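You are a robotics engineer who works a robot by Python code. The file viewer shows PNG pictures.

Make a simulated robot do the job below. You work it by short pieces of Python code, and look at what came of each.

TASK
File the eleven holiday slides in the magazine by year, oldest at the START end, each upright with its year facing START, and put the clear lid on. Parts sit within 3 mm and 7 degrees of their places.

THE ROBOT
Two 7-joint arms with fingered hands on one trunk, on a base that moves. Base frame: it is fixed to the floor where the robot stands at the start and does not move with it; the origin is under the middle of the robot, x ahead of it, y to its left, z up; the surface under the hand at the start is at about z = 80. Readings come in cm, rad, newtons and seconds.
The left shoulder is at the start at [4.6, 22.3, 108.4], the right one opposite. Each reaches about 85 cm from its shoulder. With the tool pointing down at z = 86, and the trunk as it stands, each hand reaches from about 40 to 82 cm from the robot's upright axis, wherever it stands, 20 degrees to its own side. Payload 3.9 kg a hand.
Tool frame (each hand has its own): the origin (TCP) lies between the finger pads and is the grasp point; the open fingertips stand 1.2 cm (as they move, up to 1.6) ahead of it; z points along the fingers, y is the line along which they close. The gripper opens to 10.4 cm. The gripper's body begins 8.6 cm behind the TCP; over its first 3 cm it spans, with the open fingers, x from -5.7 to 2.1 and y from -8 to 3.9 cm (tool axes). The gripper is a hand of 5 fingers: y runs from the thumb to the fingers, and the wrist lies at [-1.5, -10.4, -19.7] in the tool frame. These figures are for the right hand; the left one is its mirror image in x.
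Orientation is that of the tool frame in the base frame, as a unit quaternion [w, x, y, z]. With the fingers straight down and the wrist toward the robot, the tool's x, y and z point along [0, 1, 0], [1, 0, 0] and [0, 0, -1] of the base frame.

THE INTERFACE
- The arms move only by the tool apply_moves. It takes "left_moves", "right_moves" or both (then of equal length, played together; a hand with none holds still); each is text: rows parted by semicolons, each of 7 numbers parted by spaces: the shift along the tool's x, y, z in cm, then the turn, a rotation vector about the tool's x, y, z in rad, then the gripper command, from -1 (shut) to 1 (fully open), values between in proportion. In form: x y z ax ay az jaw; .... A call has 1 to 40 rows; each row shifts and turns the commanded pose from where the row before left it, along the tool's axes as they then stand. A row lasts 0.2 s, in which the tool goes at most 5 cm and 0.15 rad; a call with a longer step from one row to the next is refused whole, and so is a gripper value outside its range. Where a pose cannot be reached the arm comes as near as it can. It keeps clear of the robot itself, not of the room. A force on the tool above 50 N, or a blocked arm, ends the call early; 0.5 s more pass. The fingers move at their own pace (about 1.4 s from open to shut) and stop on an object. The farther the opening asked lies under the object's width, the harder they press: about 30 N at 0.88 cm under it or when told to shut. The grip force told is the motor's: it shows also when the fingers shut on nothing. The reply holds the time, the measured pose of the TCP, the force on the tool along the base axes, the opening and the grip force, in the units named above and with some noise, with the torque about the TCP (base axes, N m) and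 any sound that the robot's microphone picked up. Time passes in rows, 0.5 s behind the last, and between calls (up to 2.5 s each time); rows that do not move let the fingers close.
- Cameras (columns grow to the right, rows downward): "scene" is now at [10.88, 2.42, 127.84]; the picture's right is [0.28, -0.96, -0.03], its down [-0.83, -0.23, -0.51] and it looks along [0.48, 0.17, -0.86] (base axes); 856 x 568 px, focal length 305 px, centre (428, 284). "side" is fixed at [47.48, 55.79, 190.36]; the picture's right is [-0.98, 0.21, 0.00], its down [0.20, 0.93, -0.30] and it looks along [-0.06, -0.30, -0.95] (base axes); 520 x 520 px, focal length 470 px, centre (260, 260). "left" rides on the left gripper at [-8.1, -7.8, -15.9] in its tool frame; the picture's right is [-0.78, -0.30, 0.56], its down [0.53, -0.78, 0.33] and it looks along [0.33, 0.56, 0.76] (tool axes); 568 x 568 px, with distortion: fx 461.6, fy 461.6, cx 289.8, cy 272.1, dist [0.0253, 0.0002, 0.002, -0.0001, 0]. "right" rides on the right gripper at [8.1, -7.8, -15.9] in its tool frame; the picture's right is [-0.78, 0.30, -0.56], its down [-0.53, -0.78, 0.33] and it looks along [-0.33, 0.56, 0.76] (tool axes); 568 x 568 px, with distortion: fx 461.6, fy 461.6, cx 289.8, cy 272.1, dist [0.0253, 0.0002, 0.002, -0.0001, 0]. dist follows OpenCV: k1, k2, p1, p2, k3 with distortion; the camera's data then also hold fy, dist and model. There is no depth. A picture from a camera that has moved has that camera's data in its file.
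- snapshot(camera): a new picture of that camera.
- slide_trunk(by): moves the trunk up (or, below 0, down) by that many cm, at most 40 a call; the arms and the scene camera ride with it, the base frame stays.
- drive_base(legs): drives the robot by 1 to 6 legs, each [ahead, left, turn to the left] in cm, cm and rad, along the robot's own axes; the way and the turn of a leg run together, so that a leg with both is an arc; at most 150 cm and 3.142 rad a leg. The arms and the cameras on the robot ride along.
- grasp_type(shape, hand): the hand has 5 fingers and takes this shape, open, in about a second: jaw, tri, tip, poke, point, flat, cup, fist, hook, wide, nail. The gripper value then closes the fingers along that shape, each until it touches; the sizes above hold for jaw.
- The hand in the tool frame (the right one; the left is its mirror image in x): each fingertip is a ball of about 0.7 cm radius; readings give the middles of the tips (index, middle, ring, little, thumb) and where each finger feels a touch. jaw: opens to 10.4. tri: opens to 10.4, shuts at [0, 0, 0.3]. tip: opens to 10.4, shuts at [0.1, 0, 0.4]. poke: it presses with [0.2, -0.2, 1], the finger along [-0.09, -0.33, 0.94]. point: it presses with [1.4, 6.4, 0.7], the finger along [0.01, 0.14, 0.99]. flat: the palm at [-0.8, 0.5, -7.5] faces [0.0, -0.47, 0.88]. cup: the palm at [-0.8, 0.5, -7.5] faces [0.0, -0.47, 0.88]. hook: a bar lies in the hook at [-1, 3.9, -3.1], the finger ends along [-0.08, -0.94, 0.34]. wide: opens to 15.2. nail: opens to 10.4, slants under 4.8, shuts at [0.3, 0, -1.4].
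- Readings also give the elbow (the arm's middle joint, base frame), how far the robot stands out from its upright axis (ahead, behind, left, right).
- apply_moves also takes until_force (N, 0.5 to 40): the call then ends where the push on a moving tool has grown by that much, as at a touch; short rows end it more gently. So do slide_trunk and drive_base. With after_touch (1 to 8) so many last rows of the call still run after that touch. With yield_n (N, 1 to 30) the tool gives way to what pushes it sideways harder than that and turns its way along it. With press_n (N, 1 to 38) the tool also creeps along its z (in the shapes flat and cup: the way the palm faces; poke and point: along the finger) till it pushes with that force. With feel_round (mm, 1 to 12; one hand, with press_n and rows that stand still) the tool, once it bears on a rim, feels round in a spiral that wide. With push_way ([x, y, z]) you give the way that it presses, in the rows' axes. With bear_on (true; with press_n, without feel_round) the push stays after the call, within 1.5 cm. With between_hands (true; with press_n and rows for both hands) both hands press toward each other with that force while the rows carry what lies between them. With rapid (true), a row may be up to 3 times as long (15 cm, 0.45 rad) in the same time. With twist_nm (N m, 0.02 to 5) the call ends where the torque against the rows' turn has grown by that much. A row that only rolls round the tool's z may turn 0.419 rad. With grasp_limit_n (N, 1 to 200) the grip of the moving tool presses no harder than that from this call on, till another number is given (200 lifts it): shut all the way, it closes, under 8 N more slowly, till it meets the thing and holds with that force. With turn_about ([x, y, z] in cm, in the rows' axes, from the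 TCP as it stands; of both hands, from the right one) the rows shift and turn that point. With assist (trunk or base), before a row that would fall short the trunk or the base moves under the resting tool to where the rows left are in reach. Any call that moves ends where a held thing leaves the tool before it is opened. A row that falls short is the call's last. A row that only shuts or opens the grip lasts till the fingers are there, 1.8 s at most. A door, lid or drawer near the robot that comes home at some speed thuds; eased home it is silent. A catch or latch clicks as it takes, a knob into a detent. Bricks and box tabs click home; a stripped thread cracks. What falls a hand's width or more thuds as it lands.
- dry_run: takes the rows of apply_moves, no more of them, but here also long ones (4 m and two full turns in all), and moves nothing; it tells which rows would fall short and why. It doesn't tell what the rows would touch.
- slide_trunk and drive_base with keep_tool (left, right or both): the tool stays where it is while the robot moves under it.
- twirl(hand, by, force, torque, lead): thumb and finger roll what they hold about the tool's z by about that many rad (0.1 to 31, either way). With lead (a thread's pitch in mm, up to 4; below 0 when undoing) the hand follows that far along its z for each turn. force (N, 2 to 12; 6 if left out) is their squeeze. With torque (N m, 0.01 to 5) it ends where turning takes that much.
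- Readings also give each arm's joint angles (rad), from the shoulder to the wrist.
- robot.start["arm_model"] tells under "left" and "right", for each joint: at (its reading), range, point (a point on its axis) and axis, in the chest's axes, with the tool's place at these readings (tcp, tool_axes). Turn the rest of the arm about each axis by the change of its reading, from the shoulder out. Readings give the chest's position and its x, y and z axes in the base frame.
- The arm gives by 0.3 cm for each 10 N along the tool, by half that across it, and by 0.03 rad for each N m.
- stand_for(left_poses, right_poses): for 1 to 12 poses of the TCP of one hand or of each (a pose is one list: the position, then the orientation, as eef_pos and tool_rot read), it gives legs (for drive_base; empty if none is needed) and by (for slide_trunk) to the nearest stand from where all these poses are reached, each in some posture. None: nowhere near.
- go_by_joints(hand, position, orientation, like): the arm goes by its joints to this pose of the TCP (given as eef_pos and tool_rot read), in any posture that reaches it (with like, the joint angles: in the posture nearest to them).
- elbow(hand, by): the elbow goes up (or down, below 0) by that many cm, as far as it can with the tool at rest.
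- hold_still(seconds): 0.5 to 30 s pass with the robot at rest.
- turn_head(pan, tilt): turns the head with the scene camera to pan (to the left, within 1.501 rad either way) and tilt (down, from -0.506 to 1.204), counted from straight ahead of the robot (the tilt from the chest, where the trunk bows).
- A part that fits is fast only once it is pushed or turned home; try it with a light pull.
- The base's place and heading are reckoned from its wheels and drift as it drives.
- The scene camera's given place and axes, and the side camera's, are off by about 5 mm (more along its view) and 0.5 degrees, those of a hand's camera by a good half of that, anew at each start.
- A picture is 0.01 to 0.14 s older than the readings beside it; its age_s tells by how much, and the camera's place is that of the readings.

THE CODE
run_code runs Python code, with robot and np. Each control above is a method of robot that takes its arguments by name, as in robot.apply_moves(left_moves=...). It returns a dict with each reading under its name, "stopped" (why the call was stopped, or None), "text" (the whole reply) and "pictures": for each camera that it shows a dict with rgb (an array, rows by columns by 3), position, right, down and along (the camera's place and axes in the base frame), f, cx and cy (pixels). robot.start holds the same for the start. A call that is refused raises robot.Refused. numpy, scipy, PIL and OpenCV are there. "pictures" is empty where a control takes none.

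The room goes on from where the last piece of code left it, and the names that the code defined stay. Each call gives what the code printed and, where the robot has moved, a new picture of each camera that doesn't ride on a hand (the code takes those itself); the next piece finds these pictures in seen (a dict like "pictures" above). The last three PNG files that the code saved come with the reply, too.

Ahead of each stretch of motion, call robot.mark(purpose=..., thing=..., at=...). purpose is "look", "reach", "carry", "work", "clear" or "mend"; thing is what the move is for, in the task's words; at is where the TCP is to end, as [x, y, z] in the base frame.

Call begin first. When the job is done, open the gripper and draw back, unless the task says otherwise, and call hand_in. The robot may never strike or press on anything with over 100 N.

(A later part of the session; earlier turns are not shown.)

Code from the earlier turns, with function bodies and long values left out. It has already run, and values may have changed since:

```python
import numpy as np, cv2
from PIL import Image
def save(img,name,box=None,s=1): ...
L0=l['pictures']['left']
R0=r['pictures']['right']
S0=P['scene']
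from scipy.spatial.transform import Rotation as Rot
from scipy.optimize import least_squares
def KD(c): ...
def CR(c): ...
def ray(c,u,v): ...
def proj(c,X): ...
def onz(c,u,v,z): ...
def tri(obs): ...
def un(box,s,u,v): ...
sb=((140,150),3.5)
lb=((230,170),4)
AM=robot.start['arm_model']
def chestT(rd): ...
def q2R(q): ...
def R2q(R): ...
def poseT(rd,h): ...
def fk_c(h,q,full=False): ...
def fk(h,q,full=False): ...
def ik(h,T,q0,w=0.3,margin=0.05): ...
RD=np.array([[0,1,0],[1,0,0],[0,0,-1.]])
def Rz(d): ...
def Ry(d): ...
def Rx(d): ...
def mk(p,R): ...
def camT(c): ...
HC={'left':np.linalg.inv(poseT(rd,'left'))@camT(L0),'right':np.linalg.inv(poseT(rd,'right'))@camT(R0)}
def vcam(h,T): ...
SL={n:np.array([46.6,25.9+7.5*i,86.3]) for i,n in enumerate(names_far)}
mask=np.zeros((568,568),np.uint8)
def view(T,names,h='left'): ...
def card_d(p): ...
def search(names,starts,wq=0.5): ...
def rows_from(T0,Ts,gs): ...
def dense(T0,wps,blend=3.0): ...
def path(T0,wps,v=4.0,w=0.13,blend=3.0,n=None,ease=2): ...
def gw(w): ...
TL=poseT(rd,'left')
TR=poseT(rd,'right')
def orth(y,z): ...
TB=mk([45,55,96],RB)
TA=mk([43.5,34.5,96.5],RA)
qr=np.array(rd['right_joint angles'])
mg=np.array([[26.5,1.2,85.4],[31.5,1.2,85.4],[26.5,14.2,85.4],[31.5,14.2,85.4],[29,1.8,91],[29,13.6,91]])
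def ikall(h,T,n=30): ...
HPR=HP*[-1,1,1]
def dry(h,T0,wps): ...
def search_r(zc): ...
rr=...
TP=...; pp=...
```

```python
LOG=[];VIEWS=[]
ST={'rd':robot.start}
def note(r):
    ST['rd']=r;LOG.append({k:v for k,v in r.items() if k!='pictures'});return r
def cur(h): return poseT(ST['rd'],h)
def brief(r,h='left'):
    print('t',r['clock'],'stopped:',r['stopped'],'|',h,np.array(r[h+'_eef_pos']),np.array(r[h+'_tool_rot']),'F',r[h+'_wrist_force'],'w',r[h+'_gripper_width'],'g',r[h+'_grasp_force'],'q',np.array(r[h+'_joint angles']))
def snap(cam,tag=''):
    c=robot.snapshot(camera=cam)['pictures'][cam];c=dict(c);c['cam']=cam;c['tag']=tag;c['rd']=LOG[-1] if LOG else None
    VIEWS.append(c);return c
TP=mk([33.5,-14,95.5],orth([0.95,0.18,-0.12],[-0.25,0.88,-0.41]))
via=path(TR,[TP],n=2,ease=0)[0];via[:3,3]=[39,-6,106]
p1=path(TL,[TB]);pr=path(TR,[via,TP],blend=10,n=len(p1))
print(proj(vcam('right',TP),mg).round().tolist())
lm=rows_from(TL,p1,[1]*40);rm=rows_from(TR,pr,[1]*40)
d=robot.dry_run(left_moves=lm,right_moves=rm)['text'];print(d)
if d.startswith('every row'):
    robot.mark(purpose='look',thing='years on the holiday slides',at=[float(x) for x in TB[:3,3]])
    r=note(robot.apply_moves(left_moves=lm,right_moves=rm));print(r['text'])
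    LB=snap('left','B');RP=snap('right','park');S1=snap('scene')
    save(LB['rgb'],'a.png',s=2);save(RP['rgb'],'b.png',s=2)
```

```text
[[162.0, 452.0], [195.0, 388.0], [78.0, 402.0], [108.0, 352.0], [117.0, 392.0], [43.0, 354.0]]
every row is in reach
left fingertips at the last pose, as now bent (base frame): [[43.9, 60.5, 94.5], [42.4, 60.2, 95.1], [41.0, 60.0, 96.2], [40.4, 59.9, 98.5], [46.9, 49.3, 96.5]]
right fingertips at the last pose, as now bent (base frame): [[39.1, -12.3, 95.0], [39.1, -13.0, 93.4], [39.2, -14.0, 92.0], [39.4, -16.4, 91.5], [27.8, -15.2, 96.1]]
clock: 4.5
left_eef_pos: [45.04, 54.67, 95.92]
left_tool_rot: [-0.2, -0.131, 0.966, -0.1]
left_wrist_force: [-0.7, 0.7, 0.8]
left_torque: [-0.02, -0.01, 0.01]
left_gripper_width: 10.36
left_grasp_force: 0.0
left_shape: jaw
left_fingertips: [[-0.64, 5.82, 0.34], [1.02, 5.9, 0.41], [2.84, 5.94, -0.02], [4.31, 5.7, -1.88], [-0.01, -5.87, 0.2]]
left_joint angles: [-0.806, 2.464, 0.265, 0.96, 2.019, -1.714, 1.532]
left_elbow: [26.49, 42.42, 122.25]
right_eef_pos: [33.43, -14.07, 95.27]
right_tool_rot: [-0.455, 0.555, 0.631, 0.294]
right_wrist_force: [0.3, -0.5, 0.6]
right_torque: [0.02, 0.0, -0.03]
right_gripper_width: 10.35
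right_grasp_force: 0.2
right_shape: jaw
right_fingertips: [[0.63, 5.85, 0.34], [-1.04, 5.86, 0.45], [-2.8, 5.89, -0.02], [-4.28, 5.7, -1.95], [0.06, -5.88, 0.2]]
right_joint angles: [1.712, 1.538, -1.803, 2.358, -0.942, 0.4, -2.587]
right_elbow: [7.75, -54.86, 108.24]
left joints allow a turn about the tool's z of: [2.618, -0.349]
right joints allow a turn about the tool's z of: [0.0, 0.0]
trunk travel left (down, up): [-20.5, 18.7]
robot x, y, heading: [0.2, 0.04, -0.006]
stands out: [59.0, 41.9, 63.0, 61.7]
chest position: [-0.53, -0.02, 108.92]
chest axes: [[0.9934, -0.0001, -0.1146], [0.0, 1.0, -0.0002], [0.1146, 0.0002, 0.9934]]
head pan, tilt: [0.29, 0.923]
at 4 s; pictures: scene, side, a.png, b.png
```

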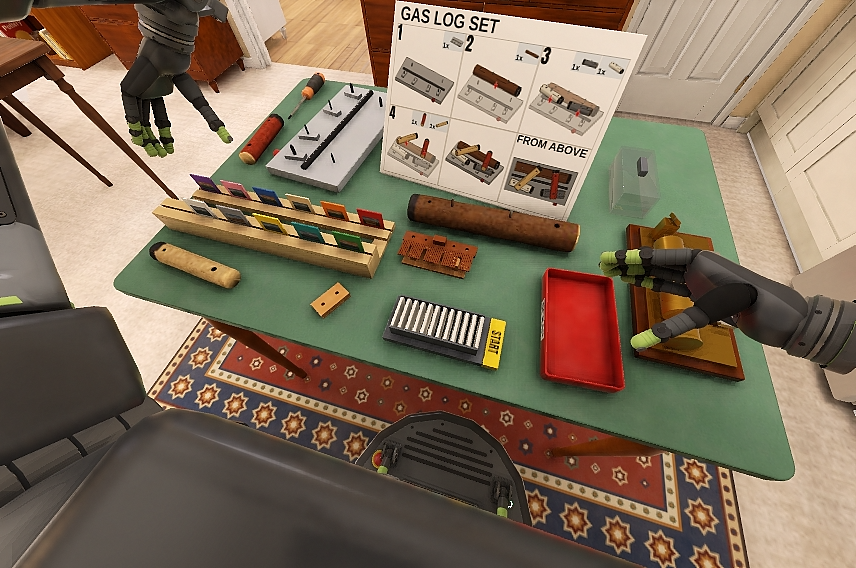

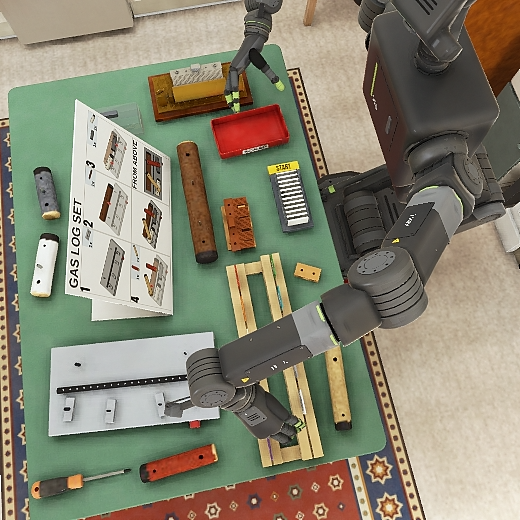

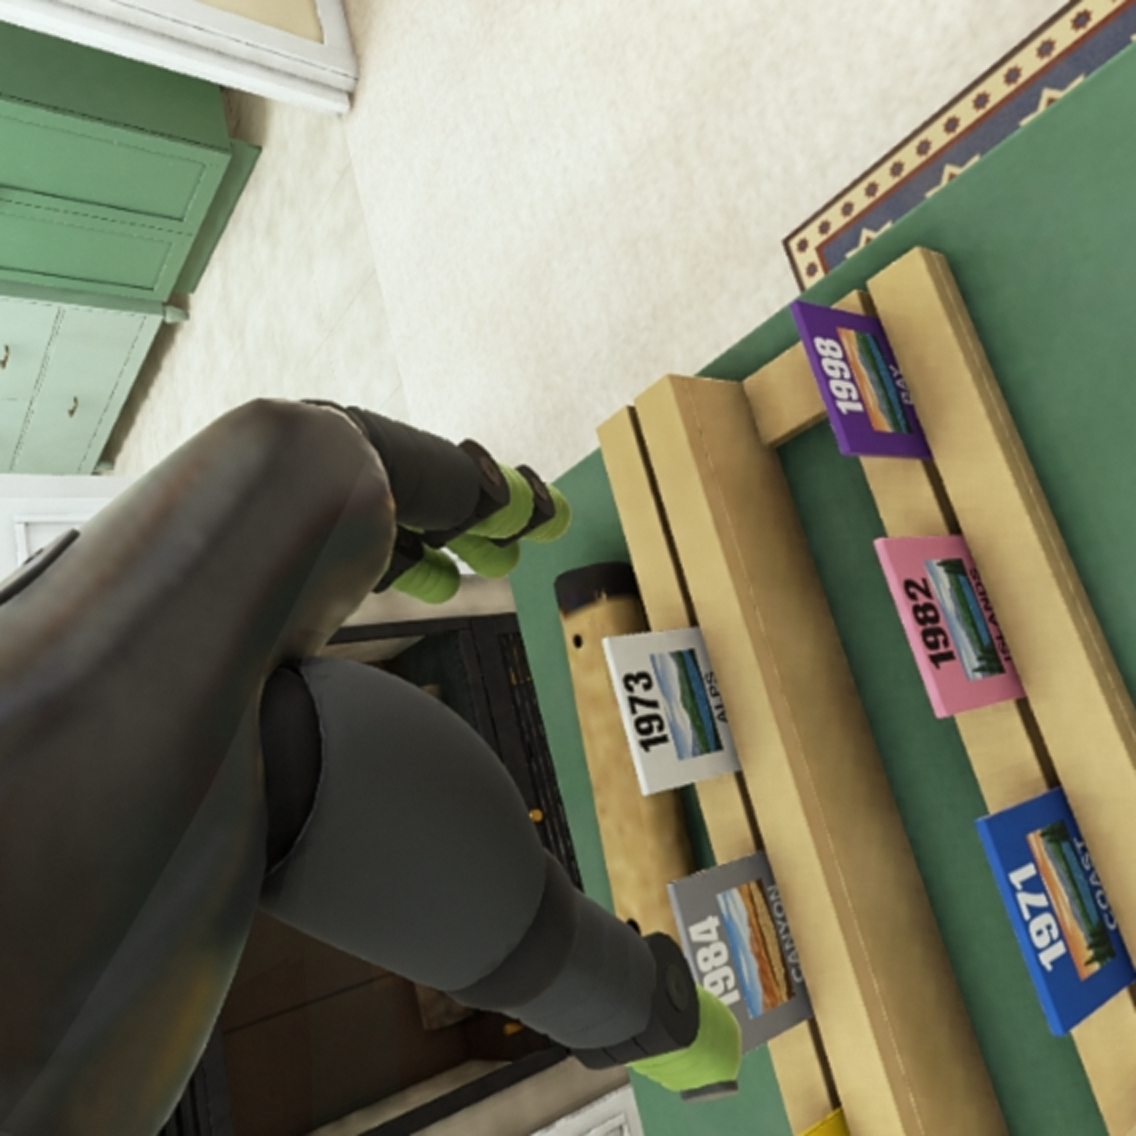

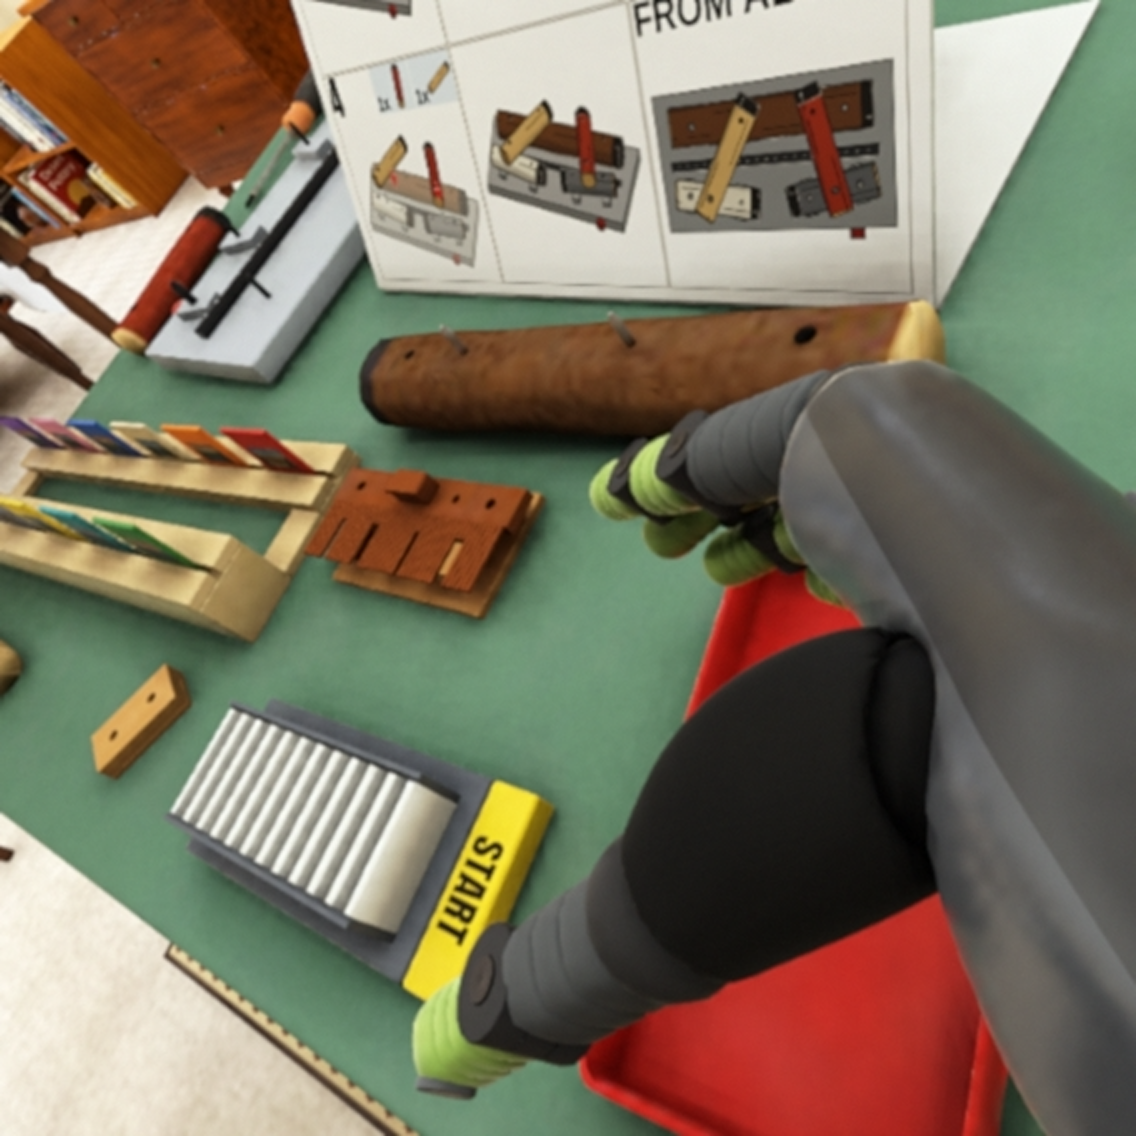

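```python
LB2=snap('left','B2');RP2=snap('right','park2')
print(LB['position'],LB2['position'],(TB@HC['left'])[:3,3]);print(RP['position'],RP2['position'],(TP@HC['right'])[:3,3])
CMD={'left':TB,'right':TP}
p2=path(TB,[TA]);lm=rows_from(TB,p2,[1]*40)
d=robot.dry_run(left_moves=lm)['text'];print(d)
if d.startswith('every row'):
    robot.mark(purpose='look',thing='years on the holiday slides',at=[float(x) for x in TA[:3,3]])
    r=note(robot.apply_moves(left_moves=lm));brief(r);brief(r,'right');CMD['left']=TA
    LA=snap('left','A')
    print(LA['position'],(TA@HC['left'])[:3,3],(cur('left')@HC['left'])[:3,3])
    save(np.rot90(LA['rgb'],-1),'a.png',s=2.2);save(np.rot90(LB2['rgb'],-1)[280:],'b.png',s=2.5)
```

```text
[ 60.5   53.08 107.85] [ 60.5   53.08 107.85] [ 59.95   53.356 108.073]
[ 29.94 -26.1  110.24] [ 29.94 -26.1  110.24] [ 29.961 -26.212 110.649]
every row is in reach
left fingertips at the last pose, as now bent (base frame): [[41.6, 39.1, 93.5], [40.0, 38.7, 94.2], [38.7, 38.6, 95.3], [38.1, 39.1, 97.7], [46.3, 29.6, 98.5]]
t 7.2 stopped: None | left [43.74 34.49 96.35] [-0.214 -0.184  0.925 -0.255] F [0.7, -0.6, -0.2] w 10.36 g 0.0 q [-0.73   2.473  0.513  1.321  2.353 -1.791  2.019]
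t 7.2 stopped: None | right [ 33.44 -14.1   95.26] [-0.455  0.555  0.631  0.294] F [0.5, 1.0, -0.2] w 10.35 g 0.1 q [ 1.712  1.538 -1.801  2.358 -0.942  0.401 -2.585]
[ 58.92  38.9  107.78] [ 58.326  38.788 108.065] [ 58.601  38.796 107.864]
at 7 s; pictures: scene, side, a.png, b.png
```

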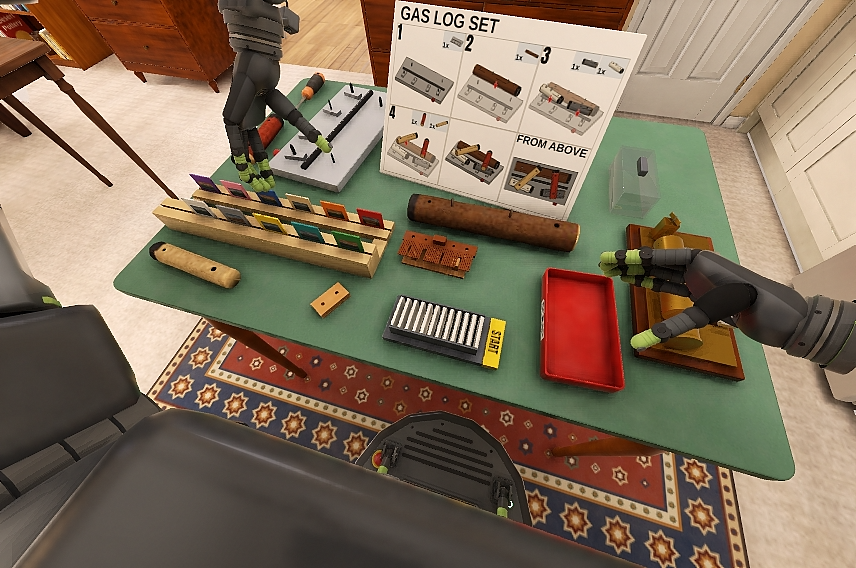

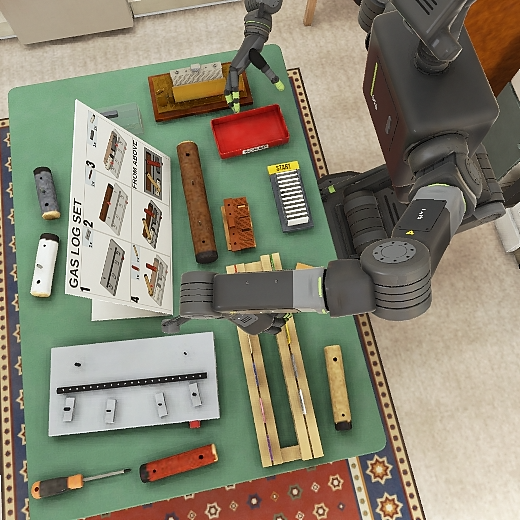

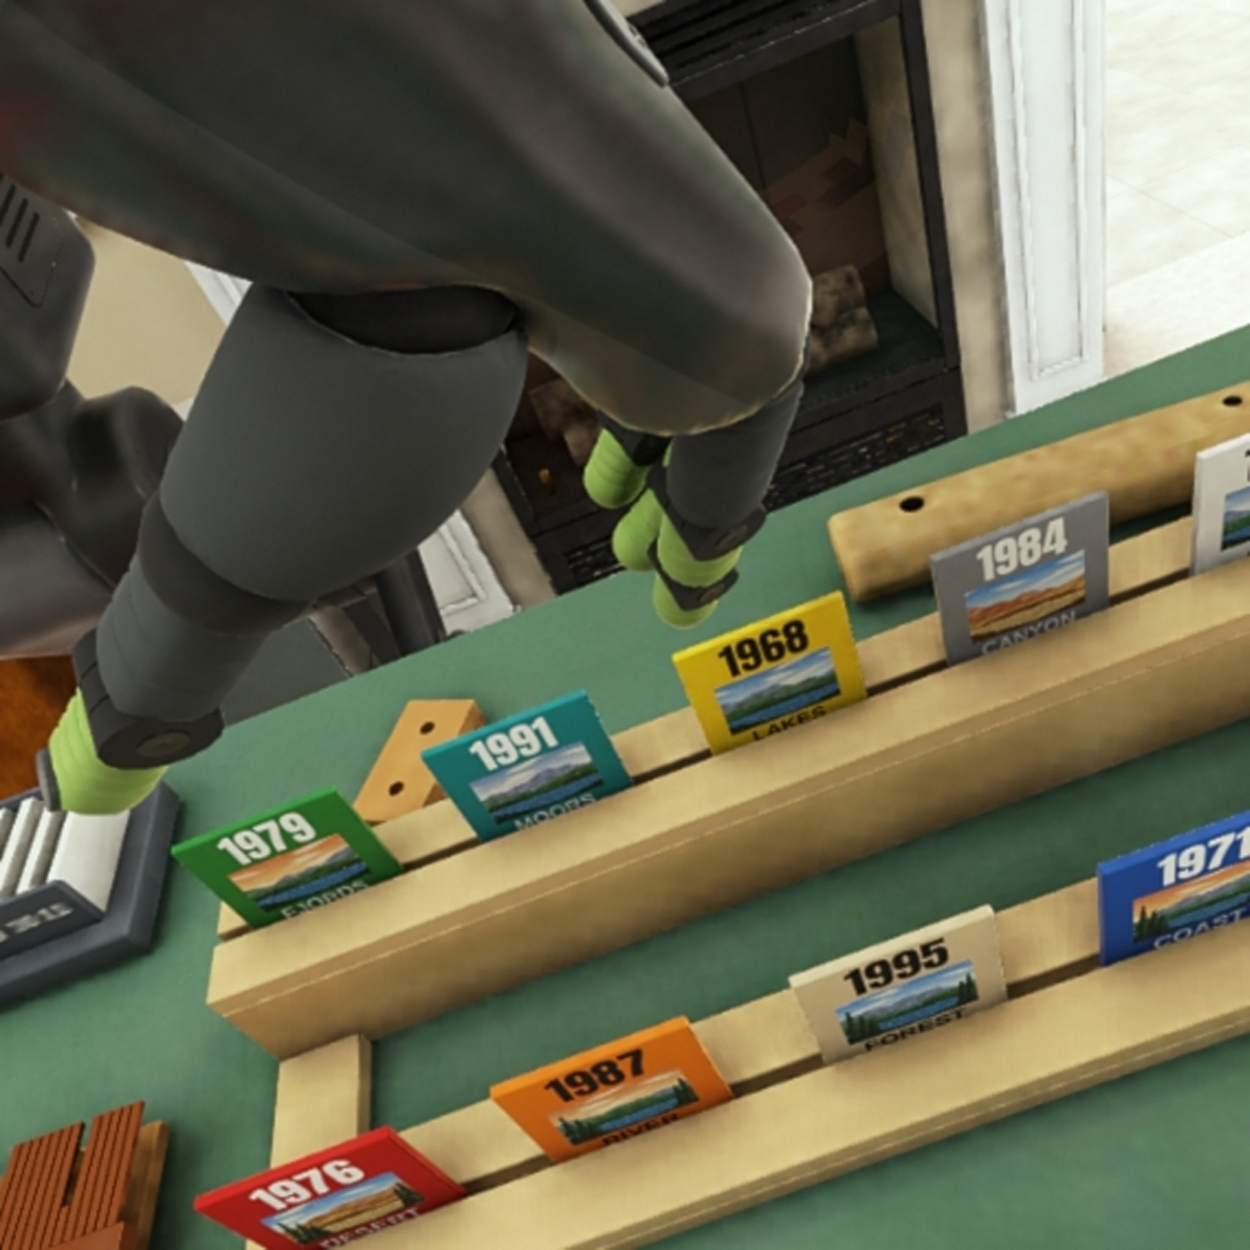

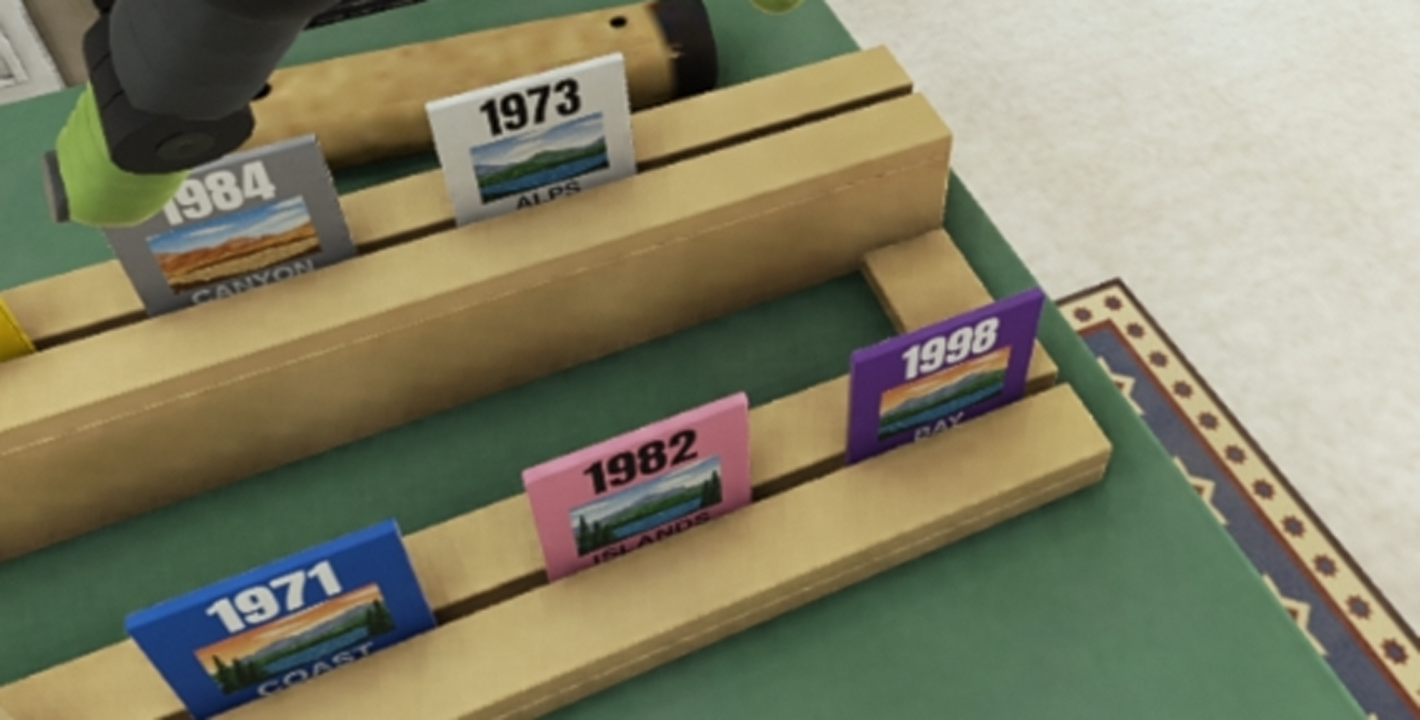

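```python
for c,h,r_ in ((LB,'left',LOG[0]),(LA,'left',LOG[1]),(RP,'right',LOG[0])):
    H=np.linalg.inv(poseT(r_,h))@camT(c);print(h,H[:3,3],np.degrees(Rot.from_matrix(H[:3,:3]@HC[h][:3,:3].T).as_rotvec()))
    F=chestT(r_)@fk_c(h,r_[h+'_joint angles']);print('  fk',F[:3,3]-r_[h+'_eef_pos'],np.degrees(Rot.from_matrix(F[:3,:3]@q2R(r_[h+'_tool_rot']).T).as_rotvec()))
for r_,T in ((LOG[0],TB),(LOG[1],TA)):
    print('cmd err',poseT(r_,'left')[:3,3]-T[:3,3],np.degrees(Rot.from_matrix(poseT(r_,'left')[:3,:3]@T[:3,:3].T).as_rotvec()))
print('cmd err R',poseT(LOG[1],'right')[:3,3]-TP[:3,3],np.degrees(Rot.from_matrix(poseT(LOG[1],'right')[:3,:3]@TP[:3,:3].T).as_rotvec()))
print(type(r['left_eef_pos']),r['left_eef_pos'],r['left_tool_rot'],repr(LA['right']),repr(LA['position']))
S2=seen['scene'];D2=seen['side']
print(S0['position'],S1['position'],S2['position'],S0['along'],S1['along'],S2['along'])
print(r['text'])
```

```text
left [ -8.434  -7.713 -15.914] [ 0.002  0.096 -0.057]
  fk [ 1.078 -0.015 -0.581] [0.092 0.722 0.011]
left [ -8.186  -7.774 -15.908] [0.067 0.113 0.013]
  fk [ 1.044 -0.302 -0.565] [ 0.002  0.619 -0.136]
right [  8.17   -7.922 -15.858] [-0.047  0.159  0.056]
  fk [ 1.087 -0.247 -0.517] [ 0.213  0.654 -0.107]
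cmd err [ 0.04 -0.33 -0.08] [ 0.112 -0.078 -0.392]
cmd err [ 0.24 -0.01 -0.15] [-0.023  0.192  0.052]
cmd err R [-0.06 -0.1  -0.24] [-0.213 -0.146 -0.024]
<class 'list'> [43.74, 34.49, 96.35] [-0.214, -0.184, 0.925, -0.255] array([ 0.617, -0.366, -0.697]) array([ 58.92,  38.9 , 107.78])
[ 10.88   2.42 127.84] [ 11.05   2.2  127.83] [ 11.07   2.15 127.79] [ 0.485  0.171 -0.858] [ 0.484  0.172 -0.858] [ 0.483  0.172 -0.858]
clock: 7.2
left_eef_pos: [43.74, 34.49, 96.35]
left_tool_rot: [-0.214, -0.184, 0.925, -0.255]
left_wrist_force: [0.7, -0.6, -0.2]
left_torque: [0.01, 0.02, -0.01]
left_gripper_width: 10.36
left_grasp_force: 0.0
left_shape: jaw
left_fingertips: [[-0.64, 5.82, 0.34], [1.02, 5.9, 0.41], [2.84, 5.94, -0.02], [4.31, 5.7, -1.88], [-0.01, -5.87, 0.2]]
left_joint angles: [-0.73, 2.473, 0.513, 1.321, 2.353, -1.791, 2.019]
left_elbow: [25.52, 42.03, 124.56]
right_eef_pos: [33.44, -14.1, 95.26]
right_tool_rot: [-0.455, 0.555, 0.631, 0.294]
right_wrist_force: [0.5, 1.0, -0.2]
right_torque: [-0.01, 0.03, 0.01]
right_gripper_width: 10.35
right_grasp_force: 0.1
right_shape: jaw
right_fingertips: [[0.63, 5.85, 0.34], [-1.04, 5.86, 0.45], [-2.8, 5.89, -0.02], [-4.28, 5.7, -1.95], [0.06, -5.88, 0.2]]
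right_joint angles: [1.712, 1.538, -1.801, 2.358, -0.942, 0.401, -2.585]
right_elbow: [7.54, -55.18, 108.07]
left joints allow a turn about the tool's z of: [2.967, -0.349]
trunk travel left (down, up): [-20.5, 18.7]
robot x, y, heading: [0.2, 0.04, -0.006]
stands out: [58.8, 41.9, 49.4, 61.8]
chest position: [-0.52, -0.06, 108.89]
chest axes: [[0.9934, 0.0, -0.115], [0.0, 1.0, 0.0002], [0.115, -0.0002, 0.9934]]
head pan, tilt: [0.29, 0.923]
at 7 s; pictures: none, as the robot has not moved
```

```python
from scipy.ndimage import map_coordinates, gaussian_filter
L0=dict(L0);L0.update(cam='left',rd=robot.start,tag='L0');R0=dict(R0);R0.update(cam='right',rd=robot.start,tag='R0')
def dT(p): return mk(p[:3],Rot.from_rotvec(p[3:6]).as_matrix())
def withT(c,C):
    d=dict(c);d.update(position=C[:3,3],right=C[:3,0],down=C[:3,1],along=C[:3,2]);return d
def fproj(c,C,X):
    Y=(X-C[:3,3])@C[:3,:3];x=Y[:,0]/Y[:,2];y=Y[:,1]/Y[:,2]
    d=c.get('dist',None)
    if d is not None:
        r2=x*x+y*y;k=1+d[0]*r2+d[1]*r2*r2
        x,y=x*k+2*d[2]*x*y+d[3]*(r2+2*x*x),y*k+d[2]*(r2+2*y*y)+2*d[3]*x*y
    return np.c_[c['f']*x+c['cx'],c['f']*y+c['cy']]
# manual corners (year-face top corners): rotated pictures -> pixel coordinates
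def unrot(u,v,s,off=0):
    u=(u+.5)/s-.5;v=(v+.5)/s-.5+off;return (v,567-u)
obsA={'green':((173,852),(336,792)),'teal':((423,759),(585,696)),'yellow':((674,660),(842,596)),'grey':((935,562),(1108,497)),'red':((197,1206),(389,1134)),'orange':((493,1096),(688,1023)),'cream':((792,985),(994,912))}
obsB={'white':((429,107),(623,59)),'blue':((128,626),(395,529)),'pink':((525,478),(747,401)),'purple':((852,360),(1043,296))}
zt={n:SL[n][2] for n in SL}
for ob,c,s,off in ((obsA,LA,2.2,0),(obsB,LB,2.5,280)):
    for n,(a,b) in ob.items():
        A=onz(c,*unrot(*a,s,off),zt[n]);B=onz(c,*unrot(*b,s,off),zt[n]);print(n,A,B,np.linalg.norm(A-B).round(2))
for n,a,b in (('red',(1033,133),(844,251)),('green',(1234,364),(998,492)),('yellow',(565,735),(388,838))):
    for k,p in enumerate((a,b)):
        print(n,k,*tri([(L0,*un(*lb,*p)),(LA,*unrot(*obsA[n][k],2.2))]))
for k,p in enumerate(((258,619),(123,704))): print('blue',*tri([(L0,*un(*lb,*p)),(LB,*unrot(*obsB['blue'][k],2.5,280))]))
```

```text
green [38.113 22.882 89.2  ] [38.269 27.832 89.2  ] 4.95
teal [38.314 30.446 89.2  ] [38.337 35.269 89.2  ] 4.82
yellow [38.297 37.902 89.2  ] [38.371 42.768 89.2  ] 4.87
grey [38.465 45.388 89.2  ] [38.571 50.171 89.2  ] 4.78
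red [46.696 23.068 86.3  ] [46.737 27.902 86.3  ] 4.83
orange [46.775 30.5   86.3  ] [46.793 35.323 86.3  ] 4.82
cream [46.816 37.858 86.3  ] [46.865 42.686 86.3  ] 4.83
white [38.525 53.126 89.2  ] [38.686 57.934 89.2  ] 4.81
blue [47.029 45.718 86.3  ] [47.083 50.479 86.3  ] 4.76
pink [47.024 53.058 86.3  ] [47.129 57.825 86.3  ] 4.77
purple [47.071 60.318 86.3  ] [47.204 65.085 86.3  ] 4.77
red 0 [46.382 23.365 85.987] [0.494 0.494]
red 1 [46.381 28.173 85.923] [0.469 0.469]
green 0 [37.961 23.339 89.13 ] [0.478 0.478]
green 1 [37.999 28.164 89.054] [0.425 0.425]
yellow 0 [37.928 38.324 89.058] [0.457 0.457]
yellow 1 [37.871 43.216 88.939] [0.394 0.394]
blue [46.495 45.938 85.885] [0.453 0.453]
blue [46.503 50.765 85.801] [0.425 0.425]
at 7 s; pictures: none, as the robot has not moved
```

```python
def prep(c,sig=0.7):
    if 'lab' not in c:
        a=c['rgb'].astype(float)
        c['lab']=np.stack([gaussian_filter(a[...,k],sig) for k in range(3)],-1)
    return c['lab']
def sample(c,uv):
    a=prep(c);sh=uv.shape[:-1];u=uv.reshape(-1,2)
    return np.stack([map_coordinates(a[...,k],[u[:,1],u[:,0]],order=1,mode='nearest') for k in range(3)],-1).reshape(*sh,3)
def find_edges(c,uv,nrm,win,thr=5,chroma=1.5):
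    s=np.arange(-win-1,win+1.01,.25)
    pr=sample(c,uv[:,None,:]+s[None,:,None]*nrm[:,None,:])
    g=(pr[:,4:]-pr[:,:-4]);s=s[2:-2]
    m=g.mean(-1,keepdims=True);G=np.sqrt((m[...,0]**2)*3+chroma**2*((g-m)**2).sum(-1))
    Gw=G*np.exp(-.5*(s/(win*1.2))**2)[None]
    pk=np.zeros_like(G,bool);pk[:,1:-1]=(G[:,1:-1]>=G[:,2:])&(G[:,1:-1]>G[:,:-2])
    j=np.argmax(np.where(pk,Gw,0),1);i=np.arange(len(uv))
    ok=pk[i,j]&(G[i,j]>thr)
    # centroid refinement
    off=np.zeros(len(uv))
    for k in i[ok]:
        a=j[k];lo=max(0,a-4);hi=min(len(s),a+5);w=np.maximum(0,G[k,lo:hi]-.6*G[k,a]);off[k]=(w*s[lo:hi]).sum()/w.sum()
    return off,ok
def box_sil(T,dims,campos,depth,n=10):
    """silhouette edge samples of a slide; local x = thickness, y = width, z up, origin top centre. returns local pts and tangents"""
    t,W,H=dims;e=T[:3,:3].T@(campos-T[:3,3])
    vis={('x',1):e[0]>t/2,('x',-1):e[0]<-t/2,('y',1):e[1]>W/2,('y',-1):e[1]<-W/2,('z',1):e[2]>0,('z',-1):e[2]<-H}
    out=[];u=np.linspace(.1,.9,n)
    for sx in (1,-1):
        for sy in (1,-1):
            if vis[('x',sx)]!=vis[('y',sy)]: out+=[((sx/2,sy/2,-a*depth/H),(0,0,1)) for a in u]
        if vis[('x',sx)]!=vis[('z',1)]: out+=[((sx/2,a-.5,0),(0,1,0)) for a in u]
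        if depth>=H and vis[('x',sx)]!=vis[('z',-1)]: out+=[((sx/2,a-.5,-1),(0,1,0)) for a in u]
    return np.array([o[0] for o in out]),np.array([o[1] for o in out],float)
def slideT(p): return mk(p[:3],Rot.from_rotvec([0,p[3],p[4]]).as_matrix())
NM=list(SL)
S2=dict(S2);S2['cam']='scene';S1['cam']='scene'
vis_sets=[(L0,['red','orange','cream','blue','green','teal','yellow','grey']),(LA,['red','orange','cream','green','teal','yellow','grey']),(LB,['purple','pink','blue','white']),(S1,NM),(RP,['red','green'])]
# start: point BA
pobs=[]
for ob,c,s,off in ((obsA,LA,2.2,0),(obsB,LB,2.5,280)):
    for n,(a,b) in ob.items(): pobs+=[(c,n,(.5,-.5),unrot(*a,s,off)),(c,n,(.5,.5),unrot(*b,s,off))]
for n,a,b in (('red',(1035,135),(846,254)),('green',(1235,366),(999,495)),('yellow',(566,738),(389,841)),('blue',(260,622),(124,707)),('orange',(748,316),(575,421)),('cream',(492,476),(338,572)),('teal',(877,564),(672,679))):
    pobs+=[(L0,n,(-.5,-.5),un(*lb,*a)),(L0,n,(-.5,.5),un(*lb,*b))]
for n,a,b in (('red',(851,221),(764,206)),('green',(778,306),(677,287)),('yellow',(486,239),(399,222)),('blue',(472,142),(397,129)),('orange',(719,191),(636,178)),('cream',(592,164),(513,152)),('teal',(627,269),(533,252)),('grey',(354,209),(270,193)),('white',(226,180),(148,168)),('pink',(358,116),(283,105)),('purple',(247,93),(178,83))):
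    pobs+=[(S0,n,(-.5,-.5),un(*sb,*a)),(S0,n,(-.5,.5),un(*sb,*b))]
S0['cam']='scene'
def unpack(x):
    return dict(left=x[0:6],scene=x[6:12],right=x[12:18],dims=np.array([x[18],x[19],x[19]]),sl={n:x[20+5*i:25+5*i] for i,n in enumerate(NM)})
HN={'left':mk([-8.1,-7.8,-15.9],HC['left'][:3,:3]),'right':mk([8.1,-7.8,-15.9],HC['right'][:3,:3])}
def baseC(c,mode):
    if mode=='eef' and c['cam'] in HN: return poseT(c['rd'],c['cam'])@HN[c['cam']]
    return camT(c)
x0=np.r_[np.zeros(18),.3,5,np.concatenate([np.r_[SL[n],0,0] for n in NM])]
sg=np.r_[[.3]*3,[.005]*3,[.5]*3,[.009]*3,[.3]*3,[.005]*3,.03,.1,np.tile([1,1,1,.02,.02],11)]
for mode in ('cam','eef'):
    def f(x):
        U=unpack(x);r=[]
        for c,n,(a,b),uv in pobs:
            T=slideT(U['sl'][n]);X=T[:3,:3]@np.array([a*U['dims'][0],b*U['dims'][1],0])+T[:3,3]
            r+=list(fproj(c,baseC(c,mode)@dT(U[c['cam']]),X[None])[0]-uv)
        return np.r_[np.array(r)/.6,(x-x0)/sg]
    o=least_squares(f,x0);U=unpack(o.x);print(mode,o.cost,np.sqrt(np.mean((o.fun[:2*len(pobs)]*.6)**2)));print(U['left'],U['scene'],U['dims'])
    for n in NM: print('  ',n,U['sl'][n])
    if mode=='cam': xc=o.x
    else: xe=o.x
```

```text
cam 31.560120801340897 0.37799315489262963
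[-0.033 -0.258 -0.196  0.007  0.006 -0.003] [-0.428 -0.08   0.96  -0.009  0.003  0.004] [0.301 4.904 4.904]
   red [46.657 25.595 85.754  0.    -0.002]
   orange [46.726 33.177 85.79  -0.    -0.002]
   cream [46.768 40.702 85.801  0.    -0.005]
   blue [46.876 48.287 85.655  0.001 -0.009]
   pink [46.972 55.84  85.767  0.    -0.014]
   purple [47.047 63.302 85.781  0.    -0.019]
   green [38.231 25.635 88.904 -0.    -0.008]
   teal [38.314 33.204 88.921  0.001  0.   ]
   yellow [38.313 40.745 88.944  0.001 -0.   ]
   grey [38.42  48.289 88.906  0.001 -0.005]
   white [38.466 55.917 88.854 -0.    -0.012]
eef 29.336246404575046 0.3771389945423495
[-0.065 -0.194 -0.147  0.005  0.005 -0.004] [-0.238 -0.019  0.865 -0.009  0.001  0.002] [0.3   4.897 4.897]
   red [46.546 25.51  85.802  0.     0.   ]
   orange [46.596 33.089 85.847 -0.     0.001]
   cream [46.62  40.613 85.866  0.    -0.003]
   blue [46.606 48.092 85.876  0.001 -0.008]
   pink [46.675 55.614 85.964  0.    -0.013]
   purple [46.739 63.051 85.98   0.    -0.017]
   green [38.125 25.528 88.959 -0.    -0.006]
   teal [38.189 33.093 88.984  0.001  0.003]
   yellow [38.169 40.631 89.016  0.     0.002]
   grey [38.255 48.178 88.986  0.001 -0.003]
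   white [38.201 55.676 89.041 -0.    -0.011]
at 7 s; pictures: none, as the robot has not moved
```

```python
def collect(c,C,T,dims,depth,win,n=10,m=None):
    lp,tg=box_sil(T,dims,C[:3,3],depth,n)
    X=(lp*dims)@T[:3,:3].T+T[:3,3];uv=fproj(c,C,X);d=fproj(c,C,X+.01*tg@T[:3,:3].T)-uv
    d/=np.linalg.norm(d,axis=1)[:,None];nr=np.c_[-d[:,1],d[:,0]]
    off,ok=find_edges(c,uv,nr,win)
    h,w=c['rgb'].shape[:2];ok&=(uv[:,0]>4)&(uv[:,0]<w-5)&(uv[:,1]>4)&(uv[:,1]<h-5)
    if m is not None: ok&=m[np.clip(uv[:,1].astype(int),0,h-1),np.clip(uv[:,0].astype(int),0,w-1)]==0
    return lp[ok],(uv+off[:,None]*nr)[ok],nr[ok]
def draw(c,items,box,s,name,pts=None):
    a=c['rgb'][box[1]:box[3],box[0]:box[2]];a=np.ascontiguousarray(cv2.resize(a,None,fx=s,fy=s,interpolation=cv2.INTER_CUBIC))
    tr=lambda p:tuple(int(round(z*16)) for z in ((p[0]-box[0]+.5)*s-.5,(p[1]-box[1]+.5)*s-.5))
    for uv,col in items:
        for p,q in zip(uv[:-1],uv[1:]): cv2.line(a,tr(p),tr(q),col,1,cv2.LINE_AA,4)
    if pts is not None:
        for p in pts: cv2.circle(a,tr(p),24,(255,0,255),-1,cv2.LINE_AA,4)
    if name: Image.fromarray(a).save(name)
    return a
def box_lines(c,C,T,dims,depth,col=(0,255,255)):
    t,W,H=dims;out=[]
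    for sx in (-1,1):
        P_=np.array([[sx*t/2,-W/2,-depth],[sx*t/2,-W/2,0],[sx*t/2,W/2,0],[sx*t/2,W/2,-depth]]+([[sx*t/2,-W/2,-depth]] if depth>=H else []))
        out.append((fproj(c,C,P_@T[:3,:3].T+T[:3,3]),col))
    return out
vis_sets=[(L0,['red','orange','cream','blue','green','teal','yellow','grey']),(LA,['red','orange','cream','green','teal','yellow','grey','blue']),(LB,['purple','pink','blue','white']),(S0,NM)]
sg[18]=.1
res={}
for mode,x in (('cam',xc.copy()),('eef',xe.copy())):
    for win in (2.5,1.5,1.5):
        U=unpack(x);E=[]
        for c,ns in vis_sets:
            C=baseC(c,mode)@dT(U[c['cam']])
            for n in ns: E.append((c,n,*collect(c,C,slideT(U['sl'][n]),U['dims'],3.6,win,8 if c['cam']=='left' else 5,mask if c['cam']=='left' else None)))
        def f(x):
            U=unpack(x);r=[];Cs={id(c):baseC(c,mode)@dT(U[c['cam']]) for c,_ in vis_sets};Ts={n:slideT(U['sl'][n]) for n in NM}
            for c,n,lp,uv,nr in E:
                T=Ts[n];r.append(((fproj(c,Cs[id(c)],(lp*U['dims'])@T[:3,:3].T+T[:3,3])-uv)*nr).sum(1))
            r=np.concatenate(r)/.5
            return np.r_[np.sign(r)*np.sqrt(2*(np.sqrt(1+r*r)-1)),(x-x0)/sg]
        o=least_squares(f,x);x=o.x
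    U=unpack(x);print(mode,o.cost,len(o.fun),np.median(np.abs(o.fun[:-75]))*.5);print(U['left'],U['scene'],U['dims'])
    for n in NM: print('  ',n,U['sl'][n])
    res[mode]=x
U=unpack(res['eef']);C=baseC(LA,'eef')@dT(U['left'])
draw(LA,sum([box_lines(LA,C,slideT(U['sl'][n]),U['dims'],3.9) for n in NM],[]),(220,0,568,520),3,'a.png',np.vstack([e[3] for e in E if e[0] is LA]));
```

```text
cam 133.35191204718305 699 0.15050903971703763
[ 0.515 -0.247 -0.065  0.01   0.007  0.001] [ 0.207 -0.034  0.288 -0.017  0.007  0.009] [0.217 4.979 4.979]
   red [46.753 25.114 85.014  0.009 -0.   ]
   orange [46.854 32.799 85.063 -0.001 -0.014]
   cream [46.962 40.489 85.092 -0.009 -0.013]
   blue [47.032 48.12  85.062 -0.008 -0.014]
   pink [47.218 55.749 85.214  0.003 -0.008]
   purple [47.237 63.368 85.078 -0.001 -0.011]
   green [38.175 25.212 88.225  0.006 -0.012]
   teal [38.505 32.965 88.438  0.024 -0.014]
   yellow [38.585 40.59  88.43   0.061 -0.007]
   grey [38.667 48.197 88.416  0.051 -0.021]
   white [38.737 55.847 88.362  0.02  -0.013]
eef 138.3362327180913 699 0.15293482647791848
[ 0.561 -0.271  0.192  0.003  0.006 -0.005] [ 0.53  -0.047  0.508 -0.016  0.002  0.002] [0.21  4.959 4.959]
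   red [46.665 25.084 84.979  0.017  0.009]
   orange [46.694 32.735 85.04   0.004 -0.005]
   cream [46.718 40.391 85.056 -0.012 -0.003]
   blue [46.721 47.983 85.061 -0.01  -0.002]
   pink [46.854 55.577 85.25   0.002 -0.001]
   purple [46.809 63.162 85.125 -0.003 -0.003]
   green [38.138 25.104 88.183  0.013 -0.002]
   teal [38.391 32.822 88.405  0.029 -0.004]
   yellow [38.394 40.409 88.412  0.065  0.002]
   grey [38.403 47.983 88.416  0.053 -0.012]
   white [38.418 55.595 88.382  0.009 -0.009]
at 7 s; pictures: a.png
```

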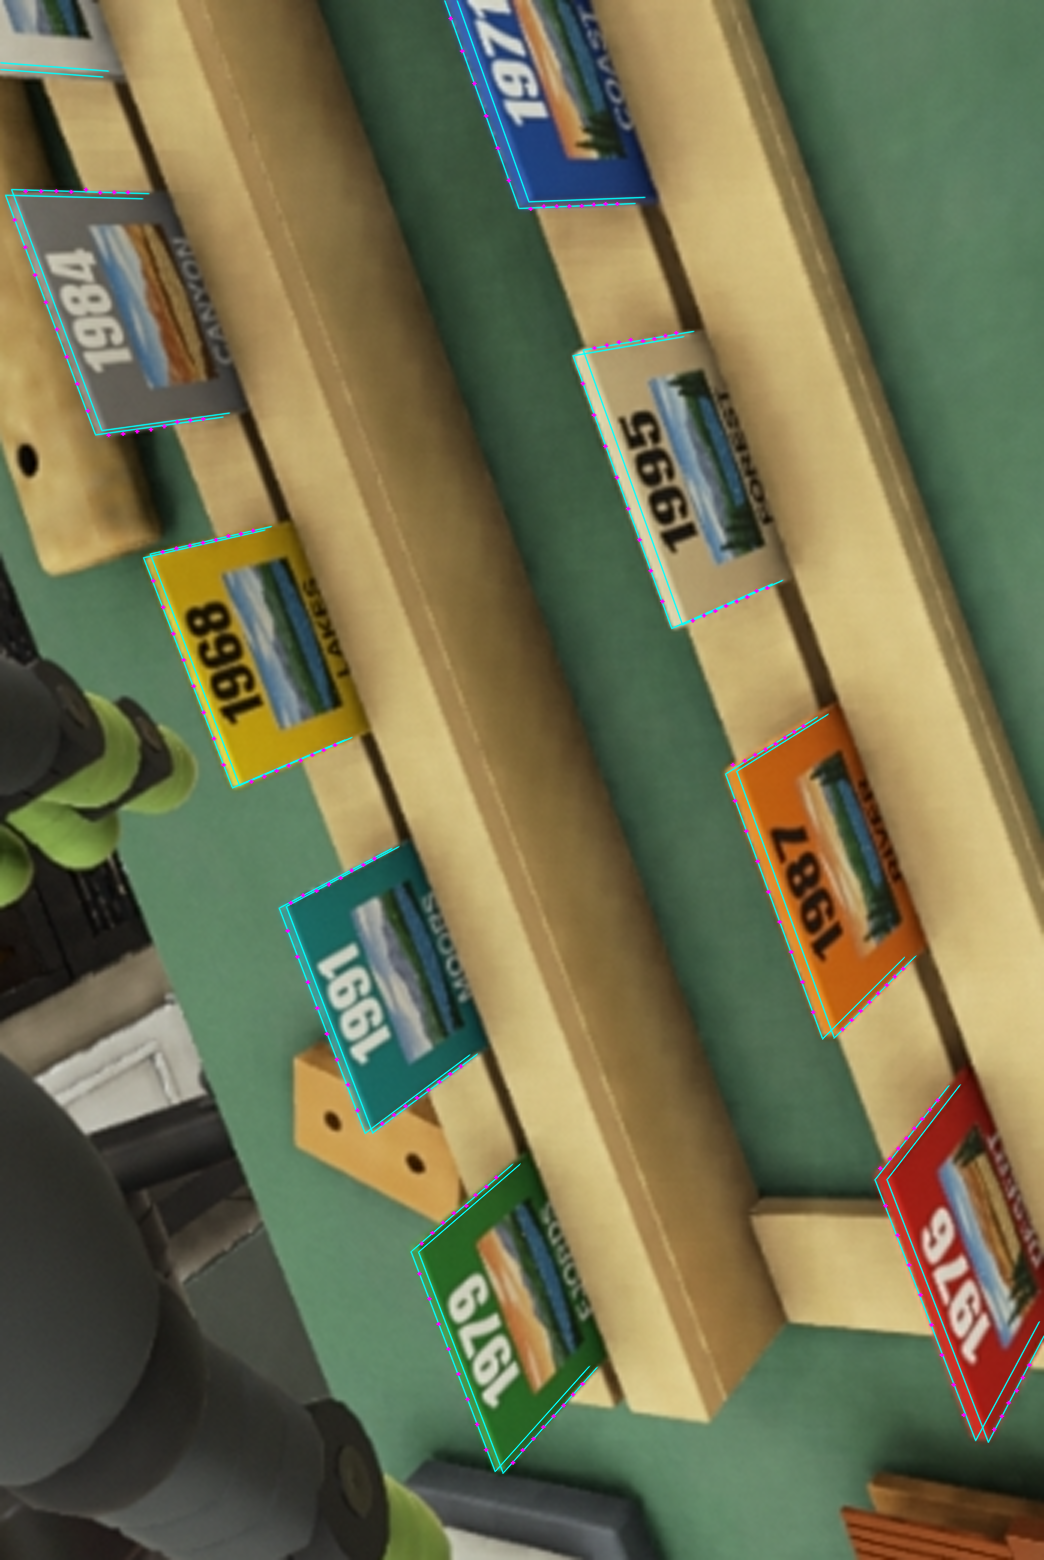

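```python
def tip_circles(c,H,tips,col):
    out=[]
    for p in tips:
        p=np.array(p);w=p-H[:3,3];w/=np.linalg.norm(w);a=np.cross(w,[1,0,0]);a/=np.linalg.norm(a);b=np.cross(w,a)
        t=np.linspace(0,2*np.pi,33);out.append((fproj(c,H,p+.7*(np.cos(t)[:,None]*a+np.sin(t)[:,None]*b)),col))
    return out
tips=LOG[1]['left_fingertips']
it=tip_circles(LA,HN['left'],tips,(255,0,0))+tip_circles(LA,HN['left']@dT(unpack(xe)['left']),tips,(255,255,0))+tip_circles(LA,HN['left']@dT(unpack(res['eef'])['left']),tips,(0,255,255))
a=draw(LA,it,(180,200,320,340),5,None);b=draw(LA,it,(260,428,400,568),5,None);Image.fromarray(np.hstack([a,b])).save('a.png')
C=baseC(L0,'eef')@dT(U['left'])
draw(L0,sum([box_lines(L0,C,slideT(U['sl'][n]),U['dims'],3.9) for n in NM],[]),(230,180,568,440),4.5,'b.png',np.vstack([e[3] for e in E if e[0] is L0]));
```

```text
at 7 s; pictures: a.png, b.png
```

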